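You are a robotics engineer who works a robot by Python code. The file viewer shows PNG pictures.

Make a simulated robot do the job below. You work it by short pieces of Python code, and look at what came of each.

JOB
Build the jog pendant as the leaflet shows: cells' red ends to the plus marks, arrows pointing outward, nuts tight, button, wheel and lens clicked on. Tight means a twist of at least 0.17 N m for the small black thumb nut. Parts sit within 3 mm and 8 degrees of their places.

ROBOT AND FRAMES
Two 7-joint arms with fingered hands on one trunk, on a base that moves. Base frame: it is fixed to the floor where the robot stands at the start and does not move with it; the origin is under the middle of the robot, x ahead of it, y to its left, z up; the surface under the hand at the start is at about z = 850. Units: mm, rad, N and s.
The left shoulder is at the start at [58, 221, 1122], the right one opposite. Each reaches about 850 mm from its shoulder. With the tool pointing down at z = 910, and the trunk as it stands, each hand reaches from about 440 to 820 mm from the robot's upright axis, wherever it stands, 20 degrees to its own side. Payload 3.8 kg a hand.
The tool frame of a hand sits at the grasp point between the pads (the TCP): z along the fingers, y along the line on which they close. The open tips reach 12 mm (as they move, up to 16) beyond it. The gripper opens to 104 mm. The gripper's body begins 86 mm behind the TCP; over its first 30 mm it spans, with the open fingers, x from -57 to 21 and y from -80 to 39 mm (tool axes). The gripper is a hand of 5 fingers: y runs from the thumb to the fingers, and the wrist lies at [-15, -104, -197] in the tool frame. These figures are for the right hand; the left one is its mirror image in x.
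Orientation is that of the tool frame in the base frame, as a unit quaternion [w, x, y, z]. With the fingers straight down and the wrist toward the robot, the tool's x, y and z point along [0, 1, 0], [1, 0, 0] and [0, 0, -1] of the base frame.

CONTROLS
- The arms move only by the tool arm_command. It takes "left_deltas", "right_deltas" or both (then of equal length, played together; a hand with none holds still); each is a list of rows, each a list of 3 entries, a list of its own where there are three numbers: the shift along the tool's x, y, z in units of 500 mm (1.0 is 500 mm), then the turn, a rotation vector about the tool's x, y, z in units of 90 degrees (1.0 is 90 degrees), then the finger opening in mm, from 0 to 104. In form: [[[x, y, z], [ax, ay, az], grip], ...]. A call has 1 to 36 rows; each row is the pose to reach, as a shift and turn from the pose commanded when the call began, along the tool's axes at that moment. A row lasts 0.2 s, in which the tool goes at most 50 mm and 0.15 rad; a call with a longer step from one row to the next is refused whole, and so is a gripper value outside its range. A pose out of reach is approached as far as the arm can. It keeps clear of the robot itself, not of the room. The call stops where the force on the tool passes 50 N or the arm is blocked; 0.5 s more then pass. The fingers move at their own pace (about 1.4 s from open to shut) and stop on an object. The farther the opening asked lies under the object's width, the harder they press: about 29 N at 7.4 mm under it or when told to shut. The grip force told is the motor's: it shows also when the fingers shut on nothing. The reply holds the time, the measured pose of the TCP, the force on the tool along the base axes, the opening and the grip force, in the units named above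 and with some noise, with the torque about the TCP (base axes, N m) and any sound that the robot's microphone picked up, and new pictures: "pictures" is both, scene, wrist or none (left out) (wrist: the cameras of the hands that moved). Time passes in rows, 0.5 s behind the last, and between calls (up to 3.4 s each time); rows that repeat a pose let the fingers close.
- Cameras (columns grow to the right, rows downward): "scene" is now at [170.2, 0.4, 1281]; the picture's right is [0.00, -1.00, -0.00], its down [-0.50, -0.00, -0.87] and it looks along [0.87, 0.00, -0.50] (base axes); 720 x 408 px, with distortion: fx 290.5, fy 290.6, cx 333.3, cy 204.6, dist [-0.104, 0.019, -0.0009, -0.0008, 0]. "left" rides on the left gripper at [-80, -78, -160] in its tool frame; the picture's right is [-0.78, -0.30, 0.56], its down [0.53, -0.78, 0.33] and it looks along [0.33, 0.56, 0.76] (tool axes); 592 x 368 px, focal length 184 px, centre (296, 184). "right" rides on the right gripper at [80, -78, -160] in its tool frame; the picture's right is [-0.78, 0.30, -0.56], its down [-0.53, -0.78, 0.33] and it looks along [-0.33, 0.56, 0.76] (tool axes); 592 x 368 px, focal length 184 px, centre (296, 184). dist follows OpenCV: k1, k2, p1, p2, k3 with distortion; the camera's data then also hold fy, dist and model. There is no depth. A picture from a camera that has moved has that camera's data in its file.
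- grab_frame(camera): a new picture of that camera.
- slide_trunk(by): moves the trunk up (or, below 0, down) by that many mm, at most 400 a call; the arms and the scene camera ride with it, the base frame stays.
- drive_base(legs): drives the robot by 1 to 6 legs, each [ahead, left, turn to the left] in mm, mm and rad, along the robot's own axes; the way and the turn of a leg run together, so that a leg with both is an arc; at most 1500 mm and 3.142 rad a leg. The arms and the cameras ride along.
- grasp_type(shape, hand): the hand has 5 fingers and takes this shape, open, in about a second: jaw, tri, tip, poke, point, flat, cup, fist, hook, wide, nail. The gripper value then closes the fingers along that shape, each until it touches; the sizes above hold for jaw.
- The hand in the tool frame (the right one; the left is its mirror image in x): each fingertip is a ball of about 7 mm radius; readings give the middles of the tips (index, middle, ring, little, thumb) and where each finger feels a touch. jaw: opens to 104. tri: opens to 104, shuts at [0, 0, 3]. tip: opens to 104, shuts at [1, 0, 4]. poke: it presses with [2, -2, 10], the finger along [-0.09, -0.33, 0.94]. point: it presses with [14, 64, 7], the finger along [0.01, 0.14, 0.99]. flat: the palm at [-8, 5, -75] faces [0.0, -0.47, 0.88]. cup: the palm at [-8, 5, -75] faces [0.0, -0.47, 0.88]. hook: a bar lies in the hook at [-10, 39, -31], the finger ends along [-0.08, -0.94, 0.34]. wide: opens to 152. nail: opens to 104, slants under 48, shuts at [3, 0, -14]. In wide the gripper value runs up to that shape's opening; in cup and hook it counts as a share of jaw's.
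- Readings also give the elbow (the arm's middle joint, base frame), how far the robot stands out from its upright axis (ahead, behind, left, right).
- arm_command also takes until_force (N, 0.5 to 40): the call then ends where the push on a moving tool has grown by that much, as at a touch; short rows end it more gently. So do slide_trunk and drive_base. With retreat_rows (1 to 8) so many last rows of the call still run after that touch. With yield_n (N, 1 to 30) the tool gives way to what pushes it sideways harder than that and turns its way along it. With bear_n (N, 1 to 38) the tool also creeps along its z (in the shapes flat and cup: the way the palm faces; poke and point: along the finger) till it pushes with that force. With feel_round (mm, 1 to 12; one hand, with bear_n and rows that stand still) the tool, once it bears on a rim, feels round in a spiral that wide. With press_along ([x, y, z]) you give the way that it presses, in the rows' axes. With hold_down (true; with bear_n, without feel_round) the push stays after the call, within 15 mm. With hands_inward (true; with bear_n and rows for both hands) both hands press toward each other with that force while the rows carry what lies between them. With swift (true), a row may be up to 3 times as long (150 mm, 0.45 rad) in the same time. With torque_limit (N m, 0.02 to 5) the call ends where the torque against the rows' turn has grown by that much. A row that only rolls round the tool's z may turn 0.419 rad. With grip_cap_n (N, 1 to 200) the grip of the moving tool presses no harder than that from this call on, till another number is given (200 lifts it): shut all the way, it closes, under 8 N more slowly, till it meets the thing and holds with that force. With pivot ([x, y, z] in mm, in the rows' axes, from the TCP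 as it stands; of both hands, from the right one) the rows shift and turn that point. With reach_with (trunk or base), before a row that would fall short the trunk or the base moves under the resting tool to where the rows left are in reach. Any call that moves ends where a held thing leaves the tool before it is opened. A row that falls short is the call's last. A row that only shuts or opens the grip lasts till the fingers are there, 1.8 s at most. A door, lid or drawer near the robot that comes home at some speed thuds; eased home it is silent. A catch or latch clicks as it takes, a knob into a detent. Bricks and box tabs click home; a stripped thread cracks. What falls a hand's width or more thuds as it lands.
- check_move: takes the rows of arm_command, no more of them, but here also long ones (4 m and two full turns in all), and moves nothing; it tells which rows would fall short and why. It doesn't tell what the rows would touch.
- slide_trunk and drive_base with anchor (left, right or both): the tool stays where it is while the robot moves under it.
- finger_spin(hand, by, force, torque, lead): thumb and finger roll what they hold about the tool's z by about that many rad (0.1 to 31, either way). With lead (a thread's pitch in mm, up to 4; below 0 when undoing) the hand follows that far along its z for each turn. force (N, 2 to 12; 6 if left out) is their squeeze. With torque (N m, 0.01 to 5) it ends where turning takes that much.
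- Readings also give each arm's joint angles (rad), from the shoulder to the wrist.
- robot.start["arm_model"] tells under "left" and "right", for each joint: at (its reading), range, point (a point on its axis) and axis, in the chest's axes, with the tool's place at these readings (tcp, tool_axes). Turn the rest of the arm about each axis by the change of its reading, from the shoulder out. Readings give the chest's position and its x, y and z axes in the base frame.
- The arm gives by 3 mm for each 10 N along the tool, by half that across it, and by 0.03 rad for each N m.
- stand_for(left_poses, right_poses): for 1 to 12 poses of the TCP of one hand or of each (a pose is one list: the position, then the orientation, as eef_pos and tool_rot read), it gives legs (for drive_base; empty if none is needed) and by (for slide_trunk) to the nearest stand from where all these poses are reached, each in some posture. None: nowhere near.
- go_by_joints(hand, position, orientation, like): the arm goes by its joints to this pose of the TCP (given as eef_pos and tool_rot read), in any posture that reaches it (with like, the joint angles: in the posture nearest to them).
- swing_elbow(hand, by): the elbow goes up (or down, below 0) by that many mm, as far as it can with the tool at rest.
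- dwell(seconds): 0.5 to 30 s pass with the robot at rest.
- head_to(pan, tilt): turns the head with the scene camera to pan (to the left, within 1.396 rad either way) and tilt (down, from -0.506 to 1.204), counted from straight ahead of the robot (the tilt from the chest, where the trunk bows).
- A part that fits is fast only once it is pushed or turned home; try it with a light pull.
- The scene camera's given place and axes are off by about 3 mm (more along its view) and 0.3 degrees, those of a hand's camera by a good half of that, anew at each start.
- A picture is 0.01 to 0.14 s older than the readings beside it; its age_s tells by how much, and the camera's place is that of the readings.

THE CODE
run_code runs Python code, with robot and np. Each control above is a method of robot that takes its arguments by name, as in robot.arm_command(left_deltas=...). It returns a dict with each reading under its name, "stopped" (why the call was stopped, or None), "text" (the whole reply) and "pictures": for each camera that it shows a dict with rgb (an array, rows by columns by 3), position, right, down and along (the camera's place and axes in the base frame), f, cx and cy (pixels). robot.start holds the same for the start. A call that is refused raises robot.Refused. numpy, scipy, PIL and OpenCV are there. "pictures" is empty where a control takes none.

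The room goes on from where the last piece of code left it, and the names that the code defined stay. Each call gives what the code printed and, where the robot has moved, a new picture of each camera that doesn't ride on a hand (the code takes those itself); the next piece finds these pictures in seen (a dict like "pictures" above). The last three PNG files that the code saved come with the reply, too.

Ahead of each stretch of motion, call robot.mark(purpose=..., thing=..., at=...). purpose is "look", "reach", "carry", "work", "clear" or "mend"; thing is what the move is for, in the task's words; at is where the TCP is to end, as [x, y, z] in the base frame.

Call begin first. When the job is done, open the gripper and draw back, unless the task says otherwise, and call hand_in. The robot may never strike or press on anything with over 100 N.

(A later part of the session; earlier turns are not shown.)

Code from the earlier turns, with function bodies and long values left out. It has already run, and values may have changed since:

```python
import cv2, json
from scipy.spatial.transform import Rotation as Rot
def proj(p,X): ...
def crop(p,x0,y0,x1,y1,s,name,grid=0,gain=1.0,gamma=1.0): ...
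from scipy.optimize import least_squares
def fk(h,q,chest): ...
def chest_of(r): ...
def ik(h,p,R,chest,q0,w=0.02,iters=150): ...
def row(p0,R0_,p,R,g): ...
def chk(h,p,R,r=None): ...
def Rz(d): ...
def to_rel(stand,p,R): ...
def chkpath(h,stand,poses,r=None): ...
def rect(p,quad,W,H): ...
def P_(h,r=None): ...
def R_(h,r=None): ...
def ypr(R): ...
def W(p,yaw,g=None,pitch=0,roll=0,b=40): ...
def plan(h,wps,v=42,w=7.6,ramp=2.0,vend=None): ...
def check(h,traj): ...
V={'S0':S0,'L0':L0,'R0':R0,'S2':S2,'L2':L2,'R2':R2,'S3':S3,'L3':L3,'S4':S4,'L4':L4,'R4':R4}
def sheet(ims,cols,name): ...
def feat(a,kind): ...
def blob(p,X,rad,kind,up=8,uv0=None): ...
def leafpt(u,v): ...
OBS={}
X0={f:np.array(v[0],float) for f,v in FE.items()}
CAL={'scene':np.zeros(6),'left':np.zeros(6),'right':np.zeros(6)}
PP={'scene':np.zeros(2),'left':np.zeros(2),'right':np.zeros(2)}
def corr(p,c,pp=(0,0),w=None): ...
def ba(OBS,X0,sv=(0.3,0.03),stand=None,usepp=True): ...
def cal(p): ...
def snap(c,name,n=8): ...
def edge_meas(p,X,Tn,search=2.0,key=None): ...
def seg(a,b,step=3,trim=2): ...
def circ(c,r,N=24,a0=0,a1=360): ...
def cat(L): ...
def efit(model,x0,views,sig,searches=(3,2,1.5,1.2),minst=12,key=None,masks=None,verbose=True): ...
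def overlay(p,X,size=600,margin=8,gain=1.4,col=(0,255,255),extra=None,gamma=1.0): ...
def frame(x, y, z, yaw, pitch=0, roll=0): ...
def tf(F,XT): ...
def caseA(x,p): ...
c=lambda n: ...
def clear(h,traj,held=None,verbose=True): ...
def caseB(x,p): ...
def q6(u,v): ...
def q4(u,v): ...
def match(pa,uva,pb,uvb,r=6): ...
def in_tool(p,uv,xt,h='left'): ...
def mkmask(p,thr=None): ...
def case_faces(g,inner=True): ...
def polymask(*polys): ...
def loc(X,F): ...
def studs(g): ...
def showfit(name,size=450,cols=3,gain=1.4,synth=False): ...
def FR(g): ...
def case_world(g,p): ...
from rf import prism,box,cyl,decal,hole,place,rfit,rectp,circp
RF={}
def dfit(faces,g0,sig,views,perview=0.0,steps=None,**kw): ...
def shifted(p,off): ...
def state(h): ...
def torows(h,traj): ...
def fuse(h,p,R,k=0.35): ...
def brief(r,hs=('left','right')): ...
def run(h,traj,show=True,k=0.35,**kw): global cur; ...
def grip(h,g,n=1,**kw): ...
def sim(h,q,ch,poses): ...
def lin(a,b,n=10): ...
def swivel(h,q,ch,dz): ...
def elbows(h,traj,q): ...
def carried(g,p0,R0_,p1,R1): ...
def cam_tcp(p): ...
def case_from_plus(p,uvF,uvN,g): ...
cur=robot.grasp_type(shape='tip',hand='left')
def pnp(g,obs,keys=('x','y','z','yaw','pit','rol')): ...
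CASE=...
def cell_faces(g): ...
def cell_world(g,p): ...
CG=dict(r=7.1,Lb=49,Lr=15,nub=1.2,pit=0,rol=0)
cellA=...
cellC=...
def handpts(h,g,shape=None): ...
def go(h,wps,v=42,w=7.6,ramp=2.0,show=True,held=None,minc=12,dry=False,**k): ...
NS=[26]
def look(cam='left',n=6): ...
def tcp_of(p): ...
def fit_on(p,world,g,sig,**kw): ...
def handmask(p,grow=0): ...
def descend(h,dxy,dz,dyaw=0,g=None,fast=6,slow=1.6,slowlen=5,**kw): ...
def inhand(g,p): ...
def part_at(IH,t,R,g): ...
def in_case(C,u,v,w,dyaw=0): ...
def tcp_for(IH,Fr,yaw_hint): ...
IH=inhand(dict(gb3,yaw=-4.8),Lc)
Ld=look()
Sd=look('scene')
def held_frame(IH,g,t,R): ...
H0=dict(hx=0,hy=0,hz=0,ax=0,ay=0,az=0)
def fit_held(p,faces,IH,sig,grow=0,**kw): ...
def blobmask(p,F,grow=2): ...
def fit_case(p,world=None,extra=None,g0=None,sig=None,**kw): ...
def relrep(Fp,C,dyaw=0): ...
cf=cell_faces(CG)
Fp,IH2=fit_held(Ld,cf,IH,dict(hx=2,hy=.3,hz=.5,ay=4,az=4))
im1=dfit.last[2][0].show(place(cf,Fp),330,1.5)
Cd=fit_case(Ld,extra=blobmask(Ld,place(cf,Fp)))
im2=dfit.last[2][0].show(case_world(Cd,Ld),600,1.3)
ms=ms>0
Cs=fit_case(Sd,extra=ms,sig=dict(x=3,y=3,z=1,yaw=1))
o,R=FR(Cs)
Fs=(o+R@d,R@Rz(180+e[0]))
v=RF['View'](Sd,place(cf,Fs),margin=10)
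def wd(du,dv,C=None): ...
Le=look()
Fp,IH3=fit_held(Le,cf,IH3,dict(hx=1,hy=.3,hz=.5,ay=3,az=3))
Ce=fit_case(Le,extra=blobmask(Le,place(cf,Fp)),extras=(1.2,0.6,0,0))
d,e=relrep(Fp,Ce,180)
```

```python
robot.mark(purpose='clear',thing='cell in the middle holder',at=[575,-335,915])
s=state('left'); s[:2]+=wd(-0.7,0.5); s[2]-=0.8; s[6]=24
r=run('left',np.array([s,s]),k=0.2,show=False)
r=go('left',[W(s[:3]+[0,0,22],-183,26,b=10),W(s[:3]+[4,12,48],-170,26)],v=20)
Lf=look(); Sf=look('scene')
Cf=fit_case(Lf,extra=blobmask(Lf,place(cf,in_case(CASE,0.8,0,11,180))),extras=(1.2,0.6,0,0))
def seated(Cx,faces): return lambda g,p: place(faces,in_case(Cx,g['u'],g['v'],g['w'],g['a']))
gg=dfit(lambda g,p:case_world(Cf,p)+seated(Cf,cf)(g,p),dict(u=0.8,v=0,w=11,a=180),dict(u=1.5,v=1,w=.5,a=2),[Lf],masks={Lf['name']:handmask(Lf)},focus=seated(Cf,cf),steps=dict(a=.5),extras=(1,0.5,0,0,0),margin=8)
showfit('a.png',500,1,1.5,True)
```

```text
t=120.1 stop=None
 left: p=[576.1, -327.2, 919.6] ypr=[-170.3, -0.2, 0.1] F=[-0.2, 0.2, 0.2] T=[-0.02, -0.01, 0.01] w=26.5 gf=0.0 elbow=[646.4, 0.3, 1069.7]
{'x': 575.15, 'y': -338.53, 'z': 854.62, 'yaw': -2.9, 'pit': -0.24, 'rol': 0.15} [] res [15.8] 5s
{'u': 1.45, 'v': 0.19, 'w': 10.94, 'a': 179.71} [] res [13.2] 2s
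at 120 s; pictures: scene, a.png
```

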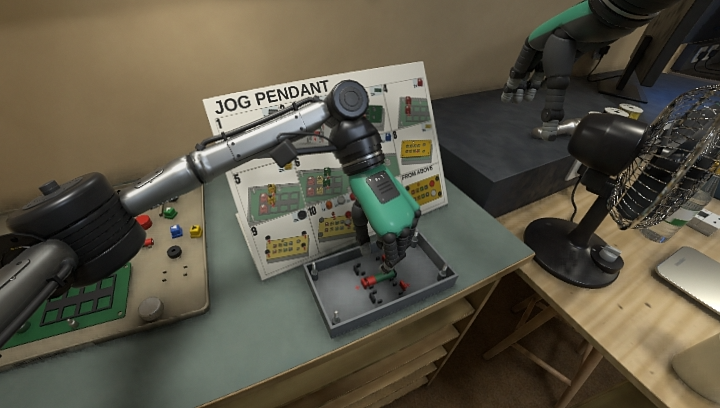

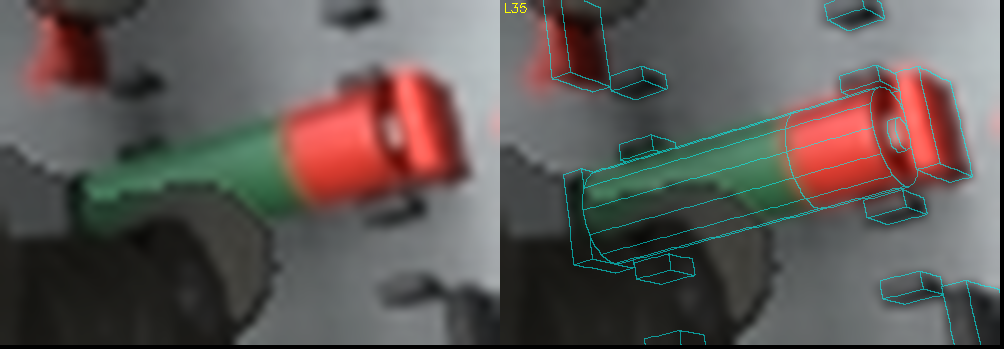

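```python
def to_tray(p,yaw,g,z=893,via=None):
    s=state('left'); y0=s[3]; f=lambda k:y0+(yaw-y0)*k
    w=[W([625,-200,948],min(f(0.4),0) if y0>-60 else max(f(0.4),-125),g,b=60),W([690,-85,948],f(0.72),g,b=50)]
    if via: w+=via
    w+=[W([p[0],p[1],z+28],yaw,g,b=25),W([p[0],p[1],z],yaw,g)]
    return w
def pick_cell(cg):
    La=look(); gb=fit_on(La,cell_world,dict(cg,**{k:CG[k] for k in ('r','Lb','Lr')},z=864),dict(x=3,y=3,z=0.7,yaw=2))
    im=dfit.last[2][0].show(cell_world(gb,La),350,1.5)
    p_,Rr=cam_tcp(La); rel=p_-FR(gb)[0]; print('rel',rel)
    assert np.abs(rel[:2]).max()<6
    r=descend('left',np.array([0.6,-0.8])-rel[:2],2.8-rel[2],dyaw=np.clip(gb['yaw']-state('left')[3],-1,1)*0.5,slowlen=3,slow=1.5,until_force=3)
    Lb=look(); gb2=fit_on(Lb,cell_world,gb,dict(x=2,y=2,z=0.7,yaw=1)); p_,Rr=cam_tcp(Lb); rel=p_-FR(gb2)[0]; print('rel',rel)
    assert rel[2]<5.2 and abs(rel[0])<3.5
    r=grip('left',4,n=2,grip_cap_n=8,k=0.2)
    Lc=look(); gb3=fit_on(Lc,cell_world,gb2,dict(x=2,y=2,z=0.5,yaw=0.7))
    IH=inhand(gb3,Lc); print('in hand',IH[0])
    sheet([im,dfit.last[2][0].show(cell_world(gb3,Lc),350,1.5)],2,'a.png'); return IH
robot.mark(purpose='reach',thing='cell for the far holder',at=[836,34,867])
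r=go('left',to_tray([836.2,34.2],-4.9,26))
IH=pick_cell(cellA)
```

```text
t=125.4 stop=None
 left: p=[838.1, 32.9, 894.1] ypr=[-5.2, -0.0, 0.2] F=[-0.3, 0.3, 0.3] T=[0.01, 0.04, -0.01] w=26.5 gf=0.0 elbow=[539.0, 320.8, 1124.4]
{'x': 835.87, 'y': 33.88, 'z': 864.03, 'yaw': -4.2} [] res [11.9] 1s
rel [ 2.84 -0.28 30.03]
t=127.1 stop=None
 left: p=[834.5, 31.9, 866.7] ypr=[-4.5, 0.2, 0.2] F=[-0.5, 0.7, 0.0] T=[0.03, 0.04, 0.0] w=26.5 gf=0.1 elbow=[540.1, 317.4, 1120.5]
 EXTRA: left_touch: [-, -, -, -, [-3.9, -23.5, 12.4]]
{'x': 835.88, 'y': 34.22, 'z': 863.67, 'yaw': -3.39} [] res [12.7] 1s
rel [-0.25 -1.31  4.35]
t=128.3 stop=None
 left: p=[834.7, 32.0, 866.4] ypr=[-4.5, 0.2, 0.1] F=[1.3, 0.3, 1.9] T=[-0.01, -0.02, -0.01] w=12.9 gf=7.9 elbow=[540.1, 317.4, 1120.5]
 EXTRA: left_mean force: [0.36, -0.17, 0.39] | left_touch: [[-1.6, 10.1, 7.6], -, -, -, [0.4, -5.9, 3.0]] | right_mean force: [-0.11, 0.04, -0.02]
{'x': 835.84, 'y': 34.23, 'z': 863.5, 'yaw': -3.27} [] res [14.8] 1s
in hand [ 1.22 -0.17  4.3 ]
at 128 s; pictures: scene, a.png
```

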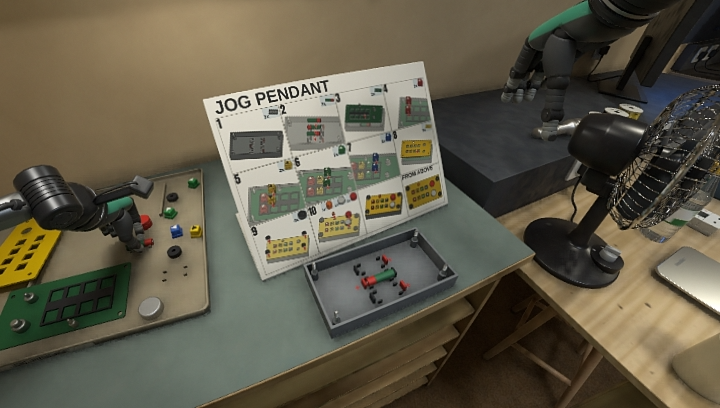

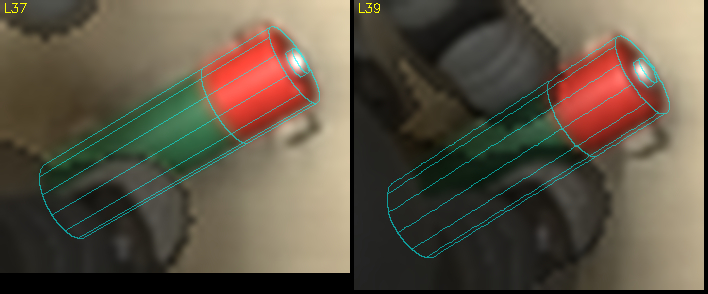

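```python
def to_case(t,a,lift=45,hi=946):
    s=state('left'); y0=s[3]; f=lambda k:y0+(a[0]-y0)*k
    w=[W(s[:3]+[0,0,lift],y0,b=20)]
    if s[1]>120 or s[0]>900: w+=[W([min(s[0],800),min(s[1],60),hi+6],f(0.1),b=60)]
    w+=[W([690,-85,hi],f(0.27),b=50),W([630,-195,hi],f(0.58),b=60),W(t+[0,4,max(30,hi-12-t[2])],f(0.96),b=22),W(t,a[0],None,a[1],a[2])]
    return w
def ytouch():
    import re
    t=cur.get('left_touch'); 
    if t is None: return None
    return t
print(repr(cur.get('left_touch')))
t,a=tcp_for(IH,in_case(CASE,-0.8,29,28,0),0); a[1:]=0; print(t,a)
robot.mark(purpose='carry',thing='cell to the far holder',at=[float(v) for v in (t-[0,0,15]).round(0)])
r=go('left',to_case(t,a))
def measure_cell(IH,tgt,dyaw=0,others=()):
    Ld=look()
    Fp,IH2=fit_held(Ld,cf,IH,dict(hx=.7,hy=.9,hz=.5,ay=4,az=2)); im1=dfit.last[2][0].show(place(cf,Fp),330,1.5)
    m=blobmask(Ld,place(cf,Fp))
    oth=[f for o in others for f in place(cf,in_case(CASE,*o))]
    if oth: m|=blobmask(Ld,oth,1)
    Cd=fit_case(Ld,extra=m); im2=dfit.last[2][0].show(case_world(Cd,Ld),600,1.3)
    d,e=relrep(Fp,Cd,dyaw); sheet([im1,im2],2,'a.png'); return d,e,IH2
d,e,IH2=measure_cell(IH,None,0,[(1.4,0,11,180)])
```

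```text
[[-1.6, 10.1, 7.6], None, None, None, [0.4, -5.9, 3.0]]
[ 603.57 -341.38  887.49] [-4.16  0.    0.  ]
t=131.7 stop=None
 left: p=[603.2, -340.4, 888.4] ypr=[-4.4, 0.0, -0.2] F=[0.7, 0.0, -0.2] T=[0.0, -0.01, -0.01] w=11.0 gf=8.4 elbow=[642.7, -21.7, 1134.8]
 EXTRA: left_touch: [[-1.4, 8.1, 5.4], -, -, -, [1.0, -5.7, 3.3]]
{'hx': -0.12, 'hy': 0.19, 'hz': -0.03, 'ay': 1.33, 'az': 1.14} [] res [11.4] 1s
{'x': 572.3, 'y': -340.52, 'z': 855.33, 'yaw': -2.92, 'pit': -0.28, 'rol': -1.07} [] res [12.9] 15s
part in case frame uvw [-2.28 29.66 29.29] ypr [-1.4  1.2  0.8]
at 132 s; pictures: scene, a.png
```

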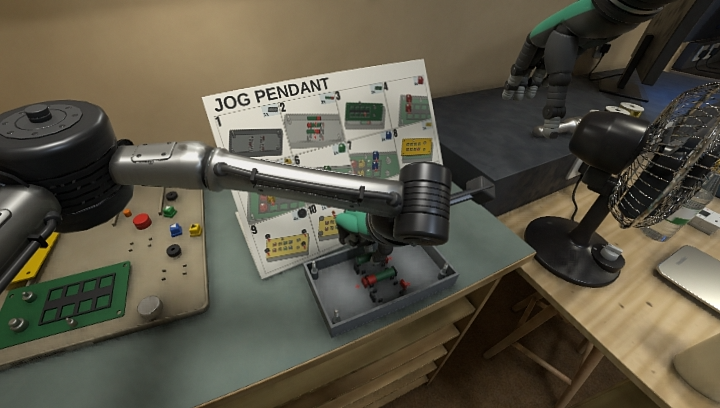

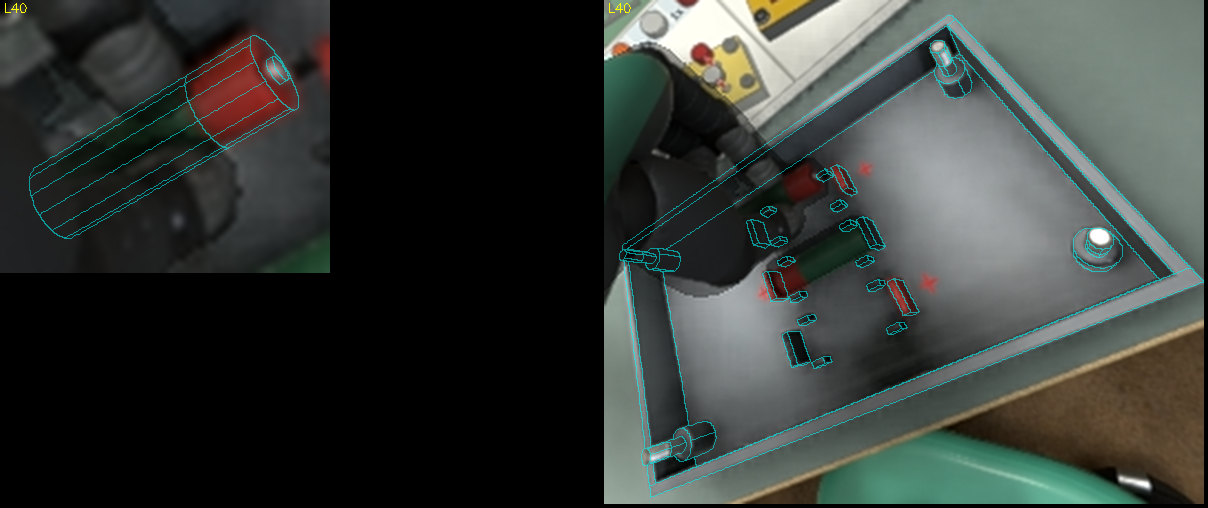

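```python
def fit_case(p,world=None,extra=None,g0=None,sig=None,**kw):
    m=handmask(p,1) if p['cam']=='left' else np.zeros(p['rgb'].shape[:2],bool)
    if extra is not None: m=m|extra
    kw.setdefault('extras',(2,1.2,0.6,0,0))
    return dfit(world or case_world,g0 or CASE,sig or dict(x=3,y=3,z=2,yaw=1),[p],masks={p['name']:m},steps=dict(yaw=0.15,pit=.15,rol=.2),ss=4,**kw)
Ld=c('L40'); Fp,IH2=fit_held(Ld,cf,IH,dict(hx=.7,hy=.9,hz=.5,ay=4,az=2))
m=blobmask(Ld,place(cf,Fp))|blobmask(Ld,place(cf,in_case(CASE,1.4,0,11,180)),1)
Cd=fit_case(Ld,extra=m); d,e=relrep(Fp,Cd); showfit('a.png',700,1,1.5,True); print(cam_tcp(Ld)[0])
```

```text
{'hx': -0.12, 'hy': 0.19, 'hz': -0.03, 'ay': 1.33, 'az': 1.14} [] res [11.4] 1s
{'x': 572.68, 'y': -340.55, 'z': 854.97, 'yaw': -2.87} [] res [12.7] 9s
part in case frame uvw [-2.41 29.83 29.07] ypr [-1.5  0.9 -0.2]
[ 602.48 -340.71  888.32]
at 132 s; pictures: a.png
```

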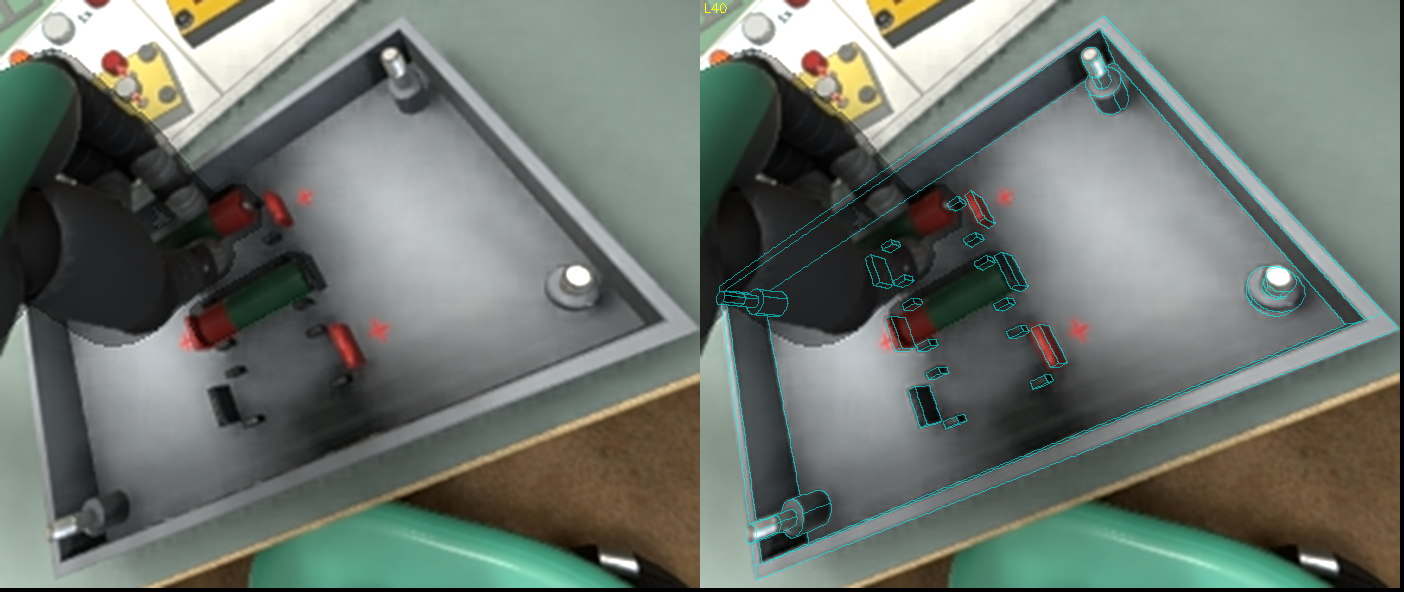

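```python
r=descend('left',wd(1.4,-0.6),-16.0,dyaw=1.3,fast=3.5,slowlen=5,slow=1.7,until_force=3)
d,e,IH3=measure_cell(IH2,None,0,[(1.4,0,11,180)])
crop(c('L%d'%NS[0]),260,170,380,270,6,'a.png',gain=1.7)
```

```text
t=133.7 stop=stopped in row 7 (left hand): the force on the tool changed by as much as was asked; the commanded pose now lies on the row's line, as far along as the tool got
 left: p=[600.8, -343.0, 874.5] ypr=[-2.8, 0.0, -0.2] F=[-2.1, -0.4, 0.3] T=[0.02, -0.02, -0.01] w=10.9 gf=8.1 elbow=[640.3, -28.2, 1125.6]
 EXTRA: left_touch: [[-0.6, 6.7, 5.3], -, -, -, [0.4, -6.6, 2.9]] | stopped in row 7 (left hand): the force on the tool changed by as much as was asked; the commanded pose now lies on the row's line, as far along as the tool got
{'hx': 0.13, 'hy': -0.46, 'hz': 0.1, 'ay': 0.19, 'az': 1.31} [] res [11.7] 1s
{'x': 573.23, 'y': -339.73, 'z': 855.14, 'yaw': -2.83} [] res [12.0] 11s
part in case frame uvw [-0.31 28.12 15.47] ypr [-1.2  1.1 -0.2]
at 134 s; pictures: scene, a.png
```

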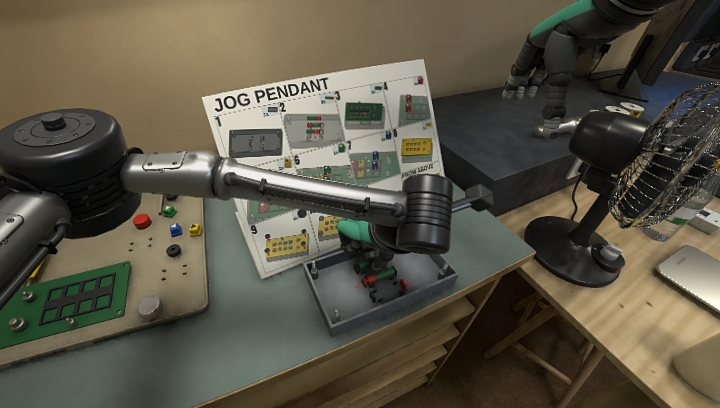

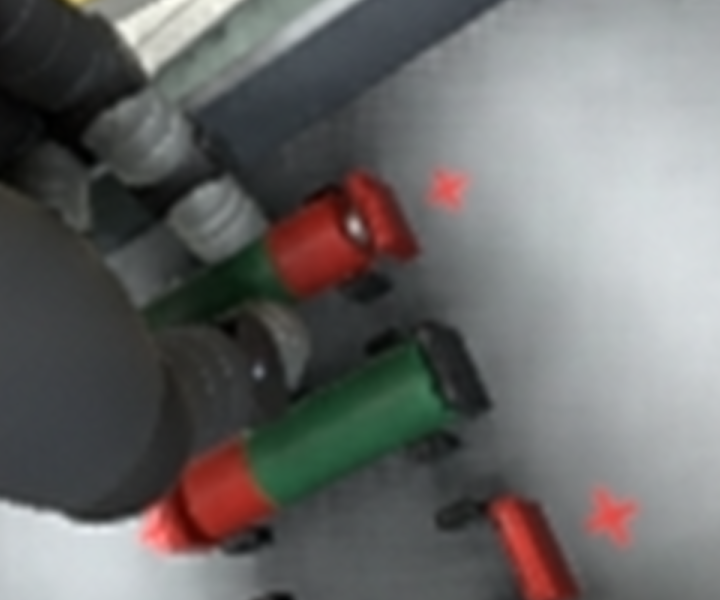

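```python
robot.mark(purpose='clear',thing='cell in the far holder',at=[600,-335,920])
s=state('left'); s[:2]+=wd(-0.4,-1.0); s[6]=15.5
r=run('left',np.array([s,s]),k=0.2)
r=go('left',[W(s[:3]+[0,0,22],s[3],16,b=10),W(s[:3]+[4,22,52],-6,26)],v=20)
Lf=look()
two=[(1.4,0,11,180),(-0.8,29,11,0)]
Cf=fit_case(Lf,extra=blobmask(Lf,[f for o in two for f in place(cf,in_case(CASE,*o))]),extras=(1.2,0.6,0,0))
gg=dfit(lambda g,p:case_world(Cf,p)+place(cf,in_case(Cf,*two[0]))+seated(Cf,cf)(g,p),dict(u=-0.8,v=29,w=11,a=0),dict(u=1.5,v=1,w=.5,a=2),[Lf],masks={Lf['name']:handmask(Lf)},focus=seated(Cf,cf),steps=dict(a=.5),extras=(1,0.5,0,0,0),margin=22)
showfit('a.png',500,1,1.5,True)
```

```text
t=134.5 stop=None
 left: p=[600.3, -342.8, 874.9] ypr=[-2.8, 0.0, -0.3] F=[-2.3, 0.6, 1.2] T=[0.03, -0.09, 0.0] w=14.3 gf=0.1 elbow=[640.3, -28.2, 1125.6]
 EXTRA: left_touch: [[-2.5, 27.6, -11.8], -, -, -, [-0.1, -7.6, 3.4]]
t=136.1 stop=None
 left: p=[606.1, -320.0, 926.5] ypr=[-6.2, -0.3, 0.1] F=[-0.3, 0.3, 0.1] T=[0.0, 0.02, 0.0] w=26.6 gf=0.2 elbow=[652.1, 2.8, 1149.2]
{'x': 574.4, 'y': -340.89, 'z': 855.91, 'yaw': -2.88} [] res [10.8] 8s
{'u': 0.05, 'v': 28.36, 'w': 10.94, 'a': 1.15} [] res [10.6] 3s
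at 136 s; pictures: scene, a.png
```

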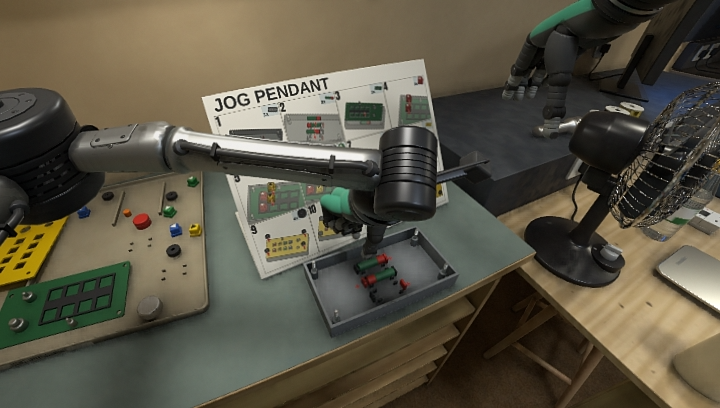

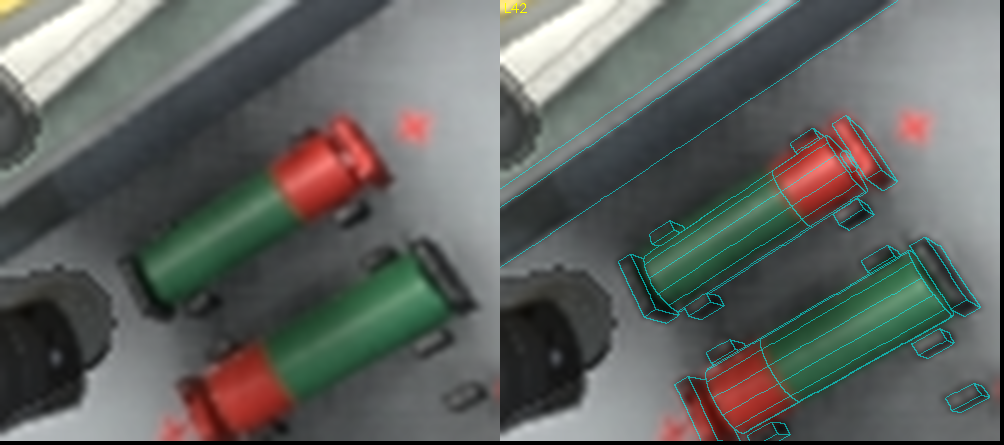

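```python
RcL=np.array([[-0.7771,-0.2955,0.5557],[0.5336,-0.7774,0.3330],[0.3336,0.5553,0.7618]])
left_t=CAL['left'][:3]+RcL@np.array([1.0,1.25,1.9]); print(CAL['left'][:3],left_t)
def ba2(OBS,X0,sv=(0.6,0.06)):
    fs=[f for f in X0 if sum(k[1]==f for k in OBS)>=2]; ns=sorted({k[0] for k in OBS}); cams=['scene','left','right']
    def unpack(x):
        C={c:x[6*i:6*i+6] for i,c in enumerate(cams)}; pp={c:x[18+2*i:20+2*i] for i,c in enumerate(cams)}; o=24
        Vw={n:x[o+6*i:o+6*i+6] for i,n in enumerate(ns)}; o+=6*len(ns)
        return C,pp,Vw,dict(zip(fs,x[o:].reshape(-1,3)))
    def res(x):
        C,pp,Vw,X=unpack(x); out=[]
        for n in ns:
            q=corr(V[n],C[V[n]['cam']]+Vw[n],pp[V[n]['cam']]); ff=[f for f in fs if (n,f) in OBS]
            out.append((proj(q,np.array([X[f] for f in ff]))-np.array([OBS[(n,f)] for f in ff])).ravel()/0.2)
        for c_ in cams:
            k=1 if c_=='scene' else 0.6
            if c_=='left': out.append((C[c_][:3]-left_t)/0.15); out.append((C[c_][3:]-CAL['left'][3:])/0.02); out.append((pp[c_]-PP['left'])/0.05)
            else: out.append(C[c_]/np.array([2,2,4,.25,.25,.25])/k); out.append(pp[c_]/0.5)
        for n in ns: out.append(Vw[n]/np.r_[[sv[0]]*3,[sv[1]]*3])
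        return np.concatenate(out)
    x0=np.r_[np.zeros(24+6*len(ns)),np.concatenate([X0[f] for f in fs])]
    s=least_squares(res,x0,loss='soft_l1',f_scale=1.5,x_scale='jac',max_nfev=40); return unpack(s.x),s.cost
(C,pp,Vw,XF),cost=ba2(OBS,X0); print(cost,C,pp); print({f:XF[f].round(1).tolist() for f in ('hNR','button','nut3','foot','cNLb','nut1','nut4')})
CAL.update(C); PP.update(pp); VW=Vw
def c(n):
    p=V[n]; return corr(p,CAL[p['cam']]+VW.get(n,np.zeros(6)),PP[p['cam']])
CASE.update(x=574.2,y=-339.5,z=853.1,yaw=-2.86); ZT=853.
for n,o in (('L42',two),('L35',two[:1])):
    p=c(n); fit_case(p,extra=blobmask(p,[f for q in o for f in place(cf,in_case(CASE,*q))]),extras=(1.2,0.6,0,0))
gs=dfit(case_world,CASE,dict(x=3,y=3,z=1.5,yaw=2),[c('S28')],steps=dict(yaw=0.15),extras=(1.5,0.8,0,0),ss=4)
```

```text
[ 1.21 -0.07 -2.65] [ 1.12  0.13 -0.17]
64.52269303626811 {'scene': array([-0.3 , -0.16,  2.99, -0.26, -0.23,  0.05]), 'left': array([ 1.14,  0.12, -0.2 ,  0.25, -0.09, -0.09]), 'right': array([-0.5 , -0.68,  1.17, -0.03,  0.  , -0.03])} {'scene': array([-0.07, -0.07]), 'left': array([ 0.31, -0.12]), 'right': array([-0.28,  0.16])}
{'hNR': [693.0, 65.2, 857.0], 'button': [900.4, 31.2, 864.0], 'nut3': [785.3, -29.1, 862.7], 'foot': [853.9, -155.8, 852.3], 'cNLb': [955.6, -189.1, 853.2], 'nut1': [1037.0, 115.9, 862.4], 'nut4': [873.8, 369.5, 862.6]}
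{'x': 574.87, 'y': -339.99, 'z': 854.22, 'yaw': -2.84} [] res [14.1] 8s
{'x': 574.75, 'y': -339.49, 'z': 853.65, 'yaw': -3.01} [] res [13.4] 5s
{'x': 575.3, 'y': -339.49, 'z': 853.85, 'yaw': -2.79} [] res [12.7] 4s
at 136 s; pictures: none, as the robot has not moved
```

```python
CASE.update(x=574.8,y=-339.6,z=853.5,yaw=-2.87); ZF=854.8
def pick_cell(cg):
    La=look(); gb=fit_on(La,cell_world,dict(cg,**{k:CG[k] for k in ('r','Lb','Lr')},z=861.9),dict(x=3,y=3,z=0.7,yaw=2))
    im=dfit.last[2][0].show(cell_world(gb,La),350,1.5)
    p_,Rr=cam_tcp(La); rel=p_-FR(gb)[0]; print('rel',rel)
    assert np.abs(rel[:2]).max()<6
    r=descend('left',np.array([0,-0.8])-rel[:2],4.8-rel[2],dyaw=np.clip(gb['yaw']-state('left')[3],-1,1)*0.5,slowlen=3,slow=1.5,until_force=3)
    Lb=look(); gb2=fit_on(Lb,cell_world,gb,dict(x=2,y=2,z=0.7,yaw=1)); p_,Rr=cam_tcp(Lb); rel=p_-FR(gb2)[0]; print('rel',rel)
    assert rel[2]<7.2 and abs(rel[0])<3.5
    r=grip('left',4,n=2,grip_cap_n=8,k=0.2)
    Lc=look(); gb3=fit_on(Lc,cell_world,gb2,dict(x=2,y=2,z=0.5,yaw=0.7))
    IH=inhand(gb3,Lc); print('in hand',IH[0])
    sheet([im,dfit.last[2][0].show(cell_world(gb3,Lc),350,1.5)],2,'a.png'); return IH
cellC.update(x=715.7,y=300)
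robot.mark(purpose='reach',thing='cell for the near holder',at=[716,299,867])
r=go('left',to_tray([715.7,299.2],-4.9,26,via=[W([750,100,948],-5,26,b=70)]))
IH=pick_cell(cellC)
Lq=c('L%d'%(NS[0]-2)); crop(Lq,180,60,560,368,3,'b.png',gain=1.3,grid=40)
```

```text
t=140.2 stop=None
 left: p=[716.7, 299.7, 894.4] ypr=[-5.2, -0.0, 0.2] F=[0.2, -0.1, 0.4] T=[0.0, 0.01, -0.01] w=26.7 gf=0.1 elbow=[284.4, 357.2, 1069.5]
{'x': 716.6, 'y': 299.8, 'z': 861.94, 'yaw': -5.44} [] res [14.2] 1s
rel [ 1.   -0.04 32.98]
t=142.4 stop=stopped in row 7 (left hand): the force on the tool changed by as much as was asked; the commanded pose now lies on the row's line, as far along as the tool got
 left: p=[715.9, 299.1, 866.8] ypr=[-5.2, 0.2, 0.2] F=[0.1, -0.2, 0.7] T=[0.0, 0.0, -0.04] w=27.2 gf=0.0 elbow=[284.4, 360.0, 1078.8]
 EXTRA: left_touch: [[-3.8, 22.0, 12.3], -, -, -, [-2.7, -24.0, 12.0]] | stopped in row 7 (left hand): the force on the tool changed by as much as was asked; the commanded pose now lies on the row's line, as far along as the tool got
{'x': 716.65, 'y': 300.52, 'z': 861.65, 'yaw': -3.74} [] res [12.6] 1s
rel [ 0.36 -1.07  5.15]
t=143.3 stop=None
 left: p=[716.1, 298.8, 867.0] ypr=[-5.1, 0.2, 0.1] F=[1.2, 0.1, 2.6] T=[0.0, -0.02, 0.01] w=10.1 gf=2.7 elbow=[284.9, 359.1, 1078.2]
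 EXTRA: left_mean force: [0.58, -0.08, 1.04] | left_touch: [[-3.4, 12.4, 9.7], -, -, -, [0.6, -6.5, 3.8]] | right_mean force: [-0.05, 0.1, -0.06]
{'x': 716.99, 'y': 299.84, 'z': 861.54, 'yaw': -3.52} [] res [12.9] 1s
in hand [ 0.76 -0.17  5.96]
at 143 s; pictures: scene, a.png, b.png
```

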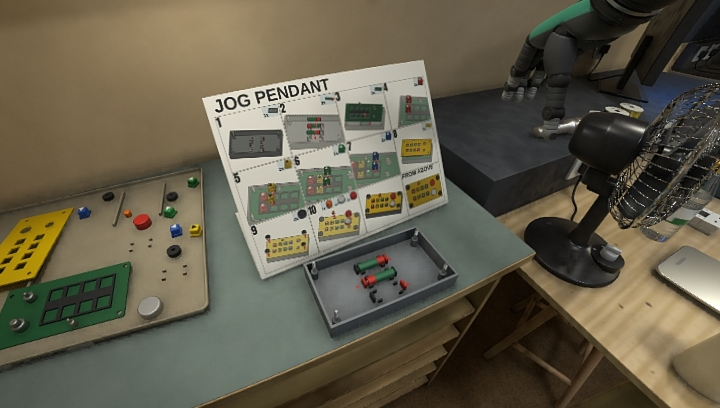

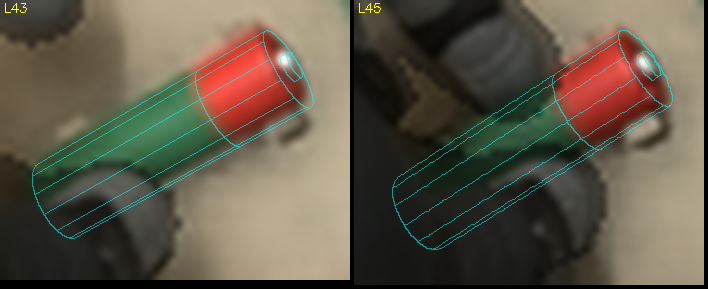

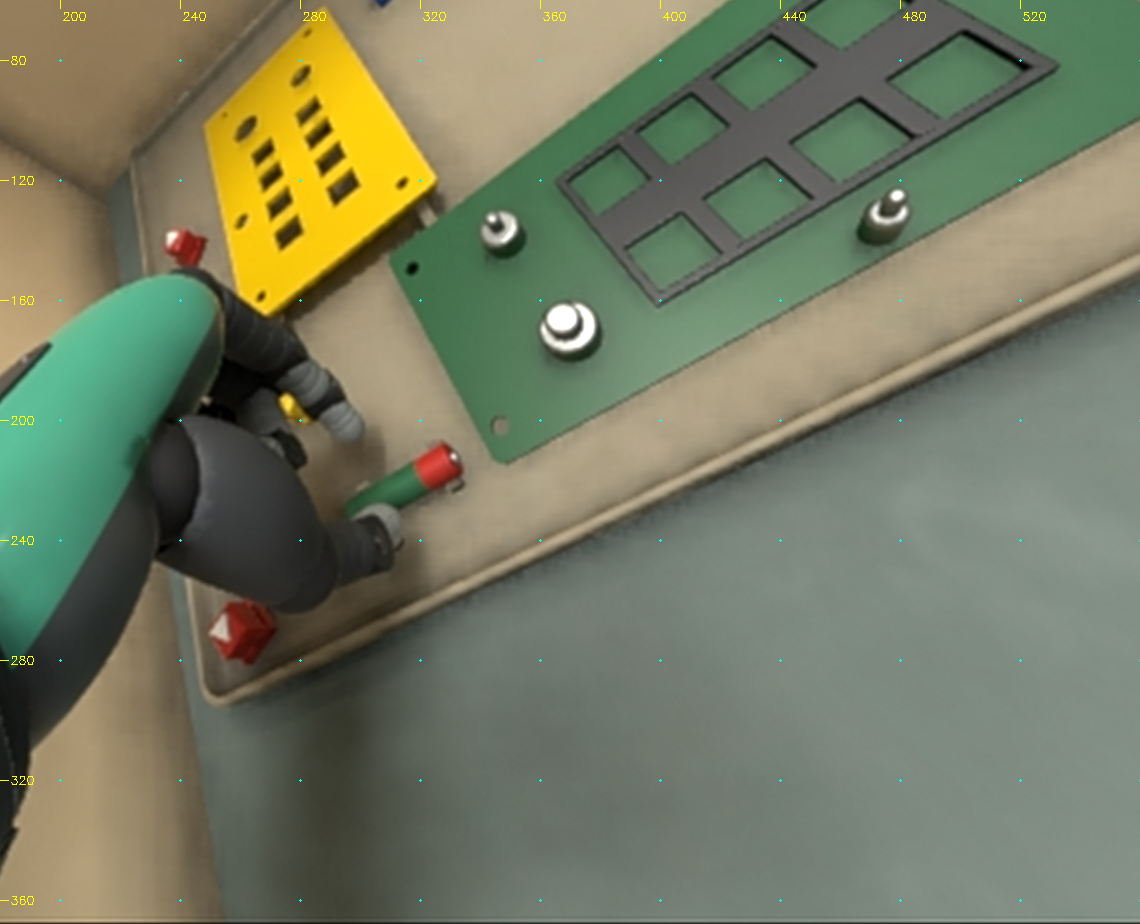

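```python
s=state('left'); s[2]+=0.6
r=run('left',np.array([s,s,s]),k=0.1)
assert cur['left_grip_force']>6
IH=(np.array([0.8,0,5.6]),IH[1]); 
t,a=tcp_for(IH,in_case(CASE,-0.8,-29,28,0),0); a[0]=-3; a[1]=-5; a[2]=0; t[0]+=0.5; print(t,a)
robot.mark(purpose='carry',thing='cell to the near holder',at=[float(v) for v in (t-[0,0,15]).round(0)])
s=state('left')
wps=[W(s[:3]+[0,0,55],-5,b=25),W([755,110,948],-5,b=70),W([690,-85,946],-5,b=50),W([625,-195,946],-5,b=60),W(t+[0,4,44],-3,None,-5,b=22),W(t,a[0],None,a[1],a[2])]
r=go('left',wps)
d,e,IH2=measure_cell(IH,None,0,two)
```

```text
t=144.4 stop=None
 left: p=[716.2, 298.7, 866.7] ypr=[-5.1, 0.2, 0.1] F=[0.7, -0.1, -0.1] T=[0.01, 0.02, 0.01] w=10.5 gf=8.6 elbow=[283.3, 357.6, 1077.3]
 EXTRA: left_mean force: [0.88, 0.12, -0.09] | left_touch: [[-0.7, 6.8, 4.6], -, -, -, [0.2, -7.4, 3.0]] | right_mean force: [0.42, -0.19, -0.3]
[ 546.28 -338.16  887.1 ] [-3. -5.  0.]
t=149.1 stop=None
 left: p=[545.8, -340.4, 887.2] ypr=[-3.2, -5.3, -0.1] F=[-0.7, 0.3, 0.0] T=[0.01, 0.0, 0.03] w=10.1 gf=7.4 elbow=[632.2, -44.6, 1150.7]
 EXTRA: left_touch: [[-1.1, 6.8, 4.7], -, -, -, [0.1, -6.5, 2.7]]
{'hx': -0.03, 'hy': 0.37, 'hz': -0.11, 'ay': 3.16, 'az': 1.73} [] res [11.9] 1s
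{'x': 575.46, 'y': -338.0, 'z': 853.48, 'yaw': -2.88} [] res [13.2] 8s
part in case frame uvw [  1.09 -28.93  28.8 ] ypr [-0.7  2.9 -5.3]
at 149 s; pictures: scene, a.png
```

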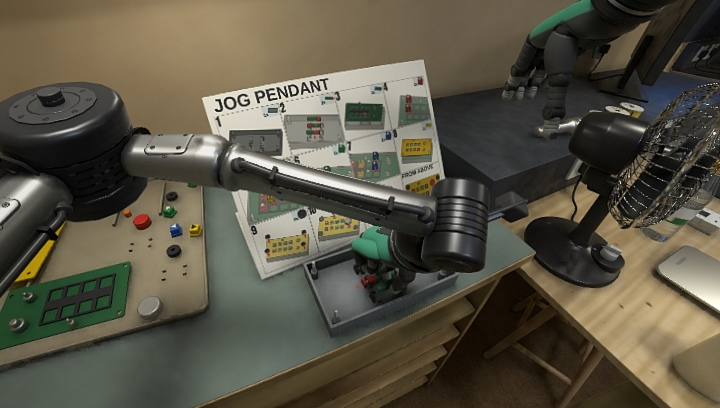

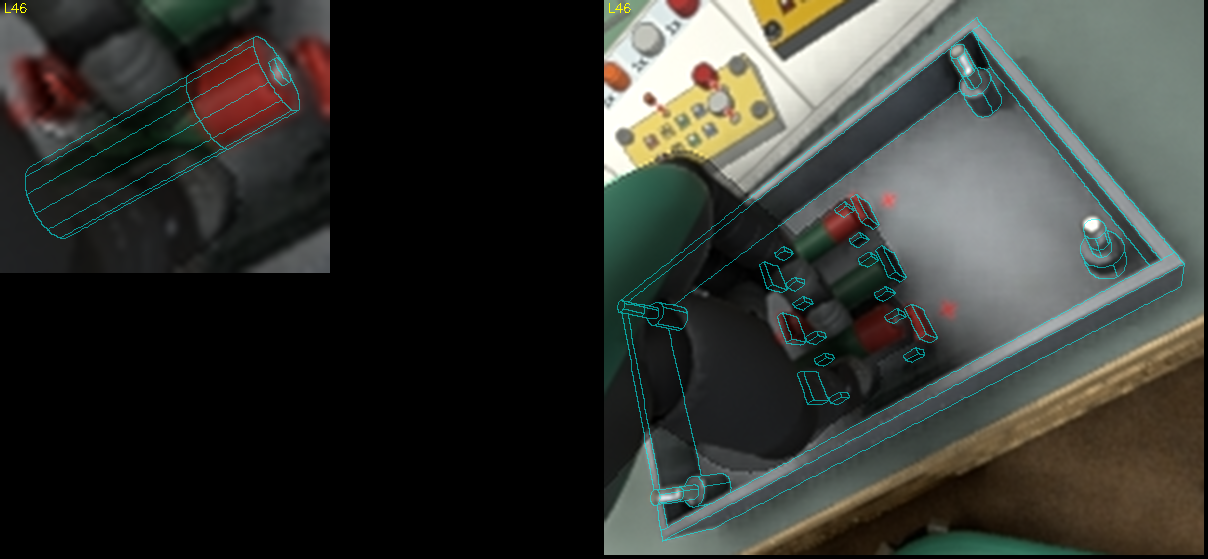

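```python
r=descend('left',wd(-1.8,-0.1),-14.5,dyaw=0.4,fast=3.5,slowlen=5,slow=1.7,until_force=3)
d,e,IH3=measure_cell(IH2,None,0,two)
crop(c('L%d'%NS[0]),260,160,380,260,6,'a.png',gain=1.7)
```

```text
t=150.6 stop=None
 left: p=[547.2, -337.4, 874.3] ypr=[-2.6, -5.2, -0.1] F=[-0.6, -0.3, 0.4] T=[-0.04, -0.02, -0.02] w=10.0 gf=7.7 elbow=[631.5, -41.8, 1143.0]
 EXTRA: left_touch: [[-0.6, 7.7, 5.4], -, -, -, [0.1, -6.8, 3.6]]
{'hx': 0.43, 'hy': -0.28, 'hz': 0.08, 'ay': 1.58, 'az': -1.45} [] res [9.1] 1s
{'x': 575.0, 'y': -338.7, 'z': 852.53, 'yaw': -2.92} [] res [13.7] 10s
part in case frame uvw [ -2.13 -27.5   15.79] ypr [ 1.1  4.6 -5.5]
at 151 s; pictures: scene, a.png
```

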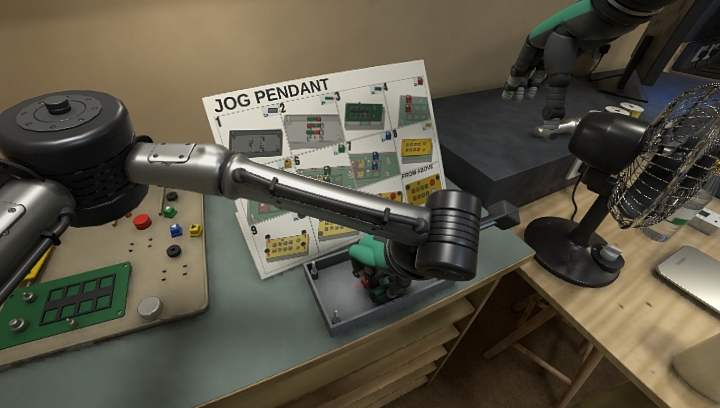

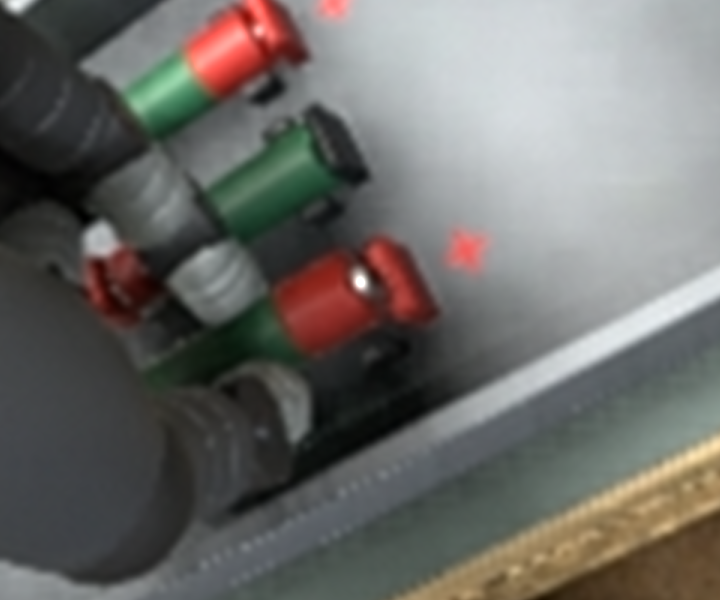

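```python
r=descend('left',wd(0.9,-1.0),-2.4,fast=2,slowlen=3,slow=1.2,until_force=3)
robot.mark(purpose='clear',thing='cell in the near holder',at=[560,-320,930])
s=state('left'); s[6]=15.5
r=run('left',np.array([s,s]),k=0.2)
r=go('left',[W(s[:3]+[1.5,0,24],s[3],16,-5,b=10),W(s[:3]+[22,25,60],-6,26)],v=20)
Lf=look()
three=[(1.4,0,11,180),(0,28.5,11,0),(-0.8,-29,11,0)]
Cf=fit_case(Lf,extra=blobmask(Lf,[f for o in three for f in place(cf,in_case(CASE,*o))]),extras=(1.2,0.6,0,0))
gg=dfit(lambda g,p:case_world(Cf,p)+place(cf,in_case(Cf,*three[0]))+place(cf,in_case(Cf,*three[1]))+seated(Cf,cf)(g,p),dict(u=-0.8,v=-29,w=11,a=0),dict(u=1.5,v=1,w=.5,a=2),[Lf],masks={Lf['name']:handmask(Lf)},focus=seated(Cf,cf),steps=dict(a=.5),extras=(1,0.5,0,0,0),margin=35)
showfit('a.png',600,1,1.5,True)
```

```text
t=151.4 stop=None
 left: p=[545.6, -336.9, 871.4] ypr=[-2.6, -5.1, -0.2] F=[0.1, 0.1, -0.8] T=[0.0, 0.02, 0.0] w=10.0 gf=8.2 elbow=[635.2, -44.9, 1144.0]
 EXTRA: left_touch: [[-0.4, 7.0, 5.0], -, -, -, [0.0, -6.9, 3.9]]
t=152.5 stop=None
 left: p=[545.8, -337.2, 871.2] ypr=[-2.6, -5.1, -0.2] F=[-0.5, 0.2, 1.1] T=[0.0, 0.01, 0.0] w=14.0 gf=0.0 elbow=[635.2, -44.9, 1144.0]
 EXTRA: left_mean force: [0.28, -0.15, -0.17] | left_touch: [-, -, -, -, [-0.2, -28.5, -10.3]] | right_mean force: [-0.24, 0.04, 0.08]
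t=154.2 stop=None
 left: p=[568.9, -311.5, 932.4] ypr=[-5.9, -0.4, 0.1] F=[0.9, 0.9, -0.4] T=[-0.01, 0.02, -0.01] w=25.9 gf=0.0 elbow=[644.0, -11.8, 1175.2]
{'x': 576.0, 'y': -339.16, 'z': 853.59, 'yaw': -2.83} [] res [11.2] 5s
{'u': -1.2, 'v': -29.49, 'w': 10.97, 'a': 0.49} [] res [13.3] 3s
at 154 s; pictures: scene, a.png
```

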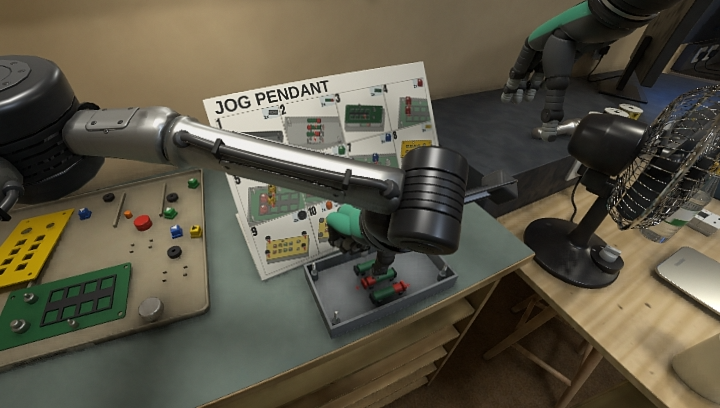

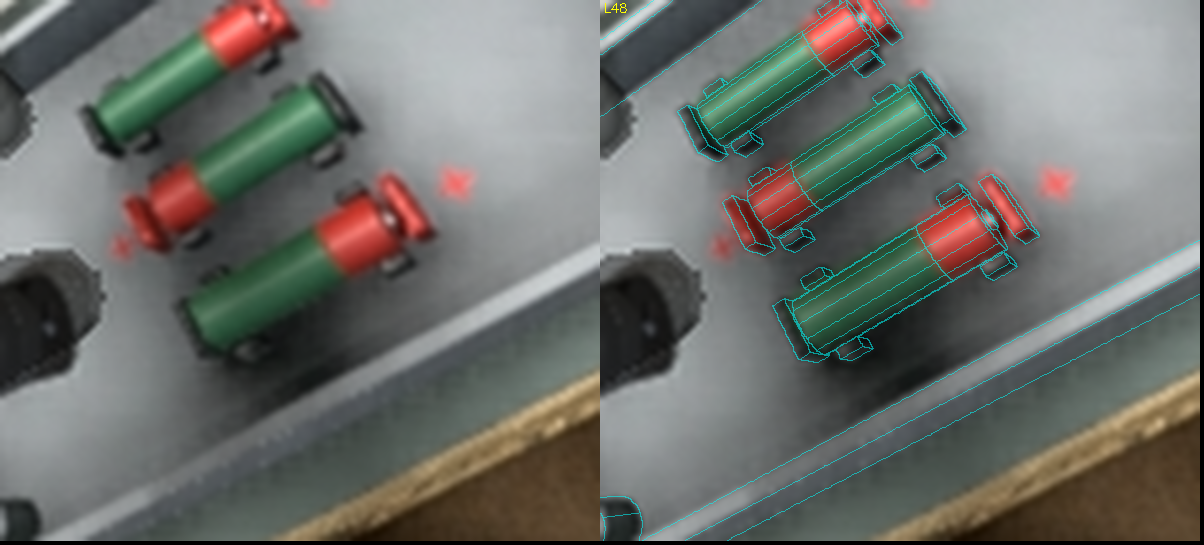

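```python
GB=dict(L=208,W=109,t=2,ch=3,hr=3.6,ku=-27.5,kv=0,pu=27,pv=38,ps=21,fw=2.3,fh=3,bu=65,bv=25,br=8.5,bh=9,br2=4.5,bh2=18,wu=65,wv=-26,wr=6.5,wh=9,wr2=2.8,wh2=18,lu=-26,lv=46,lr=4,lh=10,lr2=2,lh2=18,h0u=-96,h0v=46,h1u=96,h1v=42)
def pockets(g): return [(g['ku']+(i-1.5)*g['pu'],g['kv']+j*g['pv']/2) for j in (1,-1) for i in range(4)]
def board_faces(g,posts=True):
    a,b,ch=g['L']/2,g['W']/2,g['ch']; t=g['t']
    P=[(-a+ch,-b),(a-ch,-b),(a,-b+ch),(a,b-ch),(a-ch,b),(-a+ch,b),(-a,b-ch),(-a,-b+ch)]
    F=prism(P,-t,0,'pcb','pcb')
    for k,(u,v) in enumerate([(g['h0u'],g['h0v']),(g['h0u'],-g['h0v']),(g['h1u'],g['h1v']),(g['h1u'],-g['h1v'])]): F+=hole(circp(u,v,g['hr'],12),0,-t,'pcb','ho','thru%d'%k)
    U=3*g['pu']+g['ps']+2*g['fw']; Vv=g['pv']+g['ps']+2*g['fw']; ku,kv,fh=g['ku'],g['kv'],g['fh']
    bars=[(ku,kv,U,g['pv']-g['ps'])]+[(ku,kv+s*(Vv-g['fw'])/2,U,g['fw']) for s in (-1,1)]+[(ku+s*(U-g['fw'])/2,kv,g['fw'],Vv) for s in (-1,1)]+[(ku+i*g['pu'],kv,g['pu']-g['ps'],Vv) for i in (-1,0,1)]
    for q in bars: F+=box(*q,0,fh,'frame','fr')
    if posts:
        for n in 'bwl': F+=cyl(g[n+'u'],g[n+'v'],g[n+'r'],0,g[n+'h'],'post',n+'1',16,grp=2)+cyl(g[n+'u'],g[n+'v'],g[n+'r2'],g[n+'h'],g[n+'h2'],'post',n+'2',12,grp=2)
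    return F
def board_world(g,p): return place(board_faces(g),FR(g))
GB.update(x=752,y=159.5,z=862.5,yaw=175,pit=0,rol=-5.5)
Lq=c('L43')
def qq(u,v): return (180+u/3,60+v/3)
GB=pnp(GB,[(Lq,[96,42,0],qq(500,426)),(Lq,[96,-42,0],qq(412,268)),(c('L3'),[-96,46,0],OBS[('L3','hNR')]),(c('L3'),[-96,-46,0],OBS[('L3','hFR')]),(c('R0'),[96,42,0],OBS[('R0','hNL')]),(c('R0'),[-96,46,0],OBS[('R0','hNR')]),(c('R0'),[96,-42,0],OBS[('R0','hFL')])])
vb=[Lq,c('R0'),c('L3'),c('S4')]
mk={'L43':handmask(Lq),'L3':polymask([(290,240),(335,270),(332,292),(290,285)])}
GB=dfit(lambda g,p:place(board_faces(g,False),FR(g)),GB,dict(x=2,y=2,z=2,yaw=1,pit=1,rol=1,L=3,W=3,ku=3,pu=1,pv=2,ps=1,fw=1,fh=1.5),vb,perview=0.7,masks=mk,steps=dict(yaw=.15,pit=.15,rol=.2,pu=.12),extras=(1.5,1,0.5,0,0),ss=4)
showfit('a.png',700,2,1.3)
```

```text
pnp {'x': 748.1, 'y': 156.1, 'z': 862.2, 'yaw': 174.5, 'pit': 0.1, 'rol': -5.3} 0.91
{'x': 748.24, 'y': 156.38, 'z': 862.09, 'yaw': 174.67, 'pit': -0.1, 'rol': -5.17, 'L': 208.87, 'W': 109.07, 'ku': -25.87, 'pu': 27.99, 'pv': 38.11, 'ps': 21.29, 'fw': 3.19, 'fh': 3.1} [ 0.05 -0.53  0.53  0.23  0.5  -0.88 -0.46 -0.18  0.61  0.2   0.24 -0.28] res [8.1, 6.7, 6.0, 8.1] 25s
at 154 s; pictures: a.png
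```

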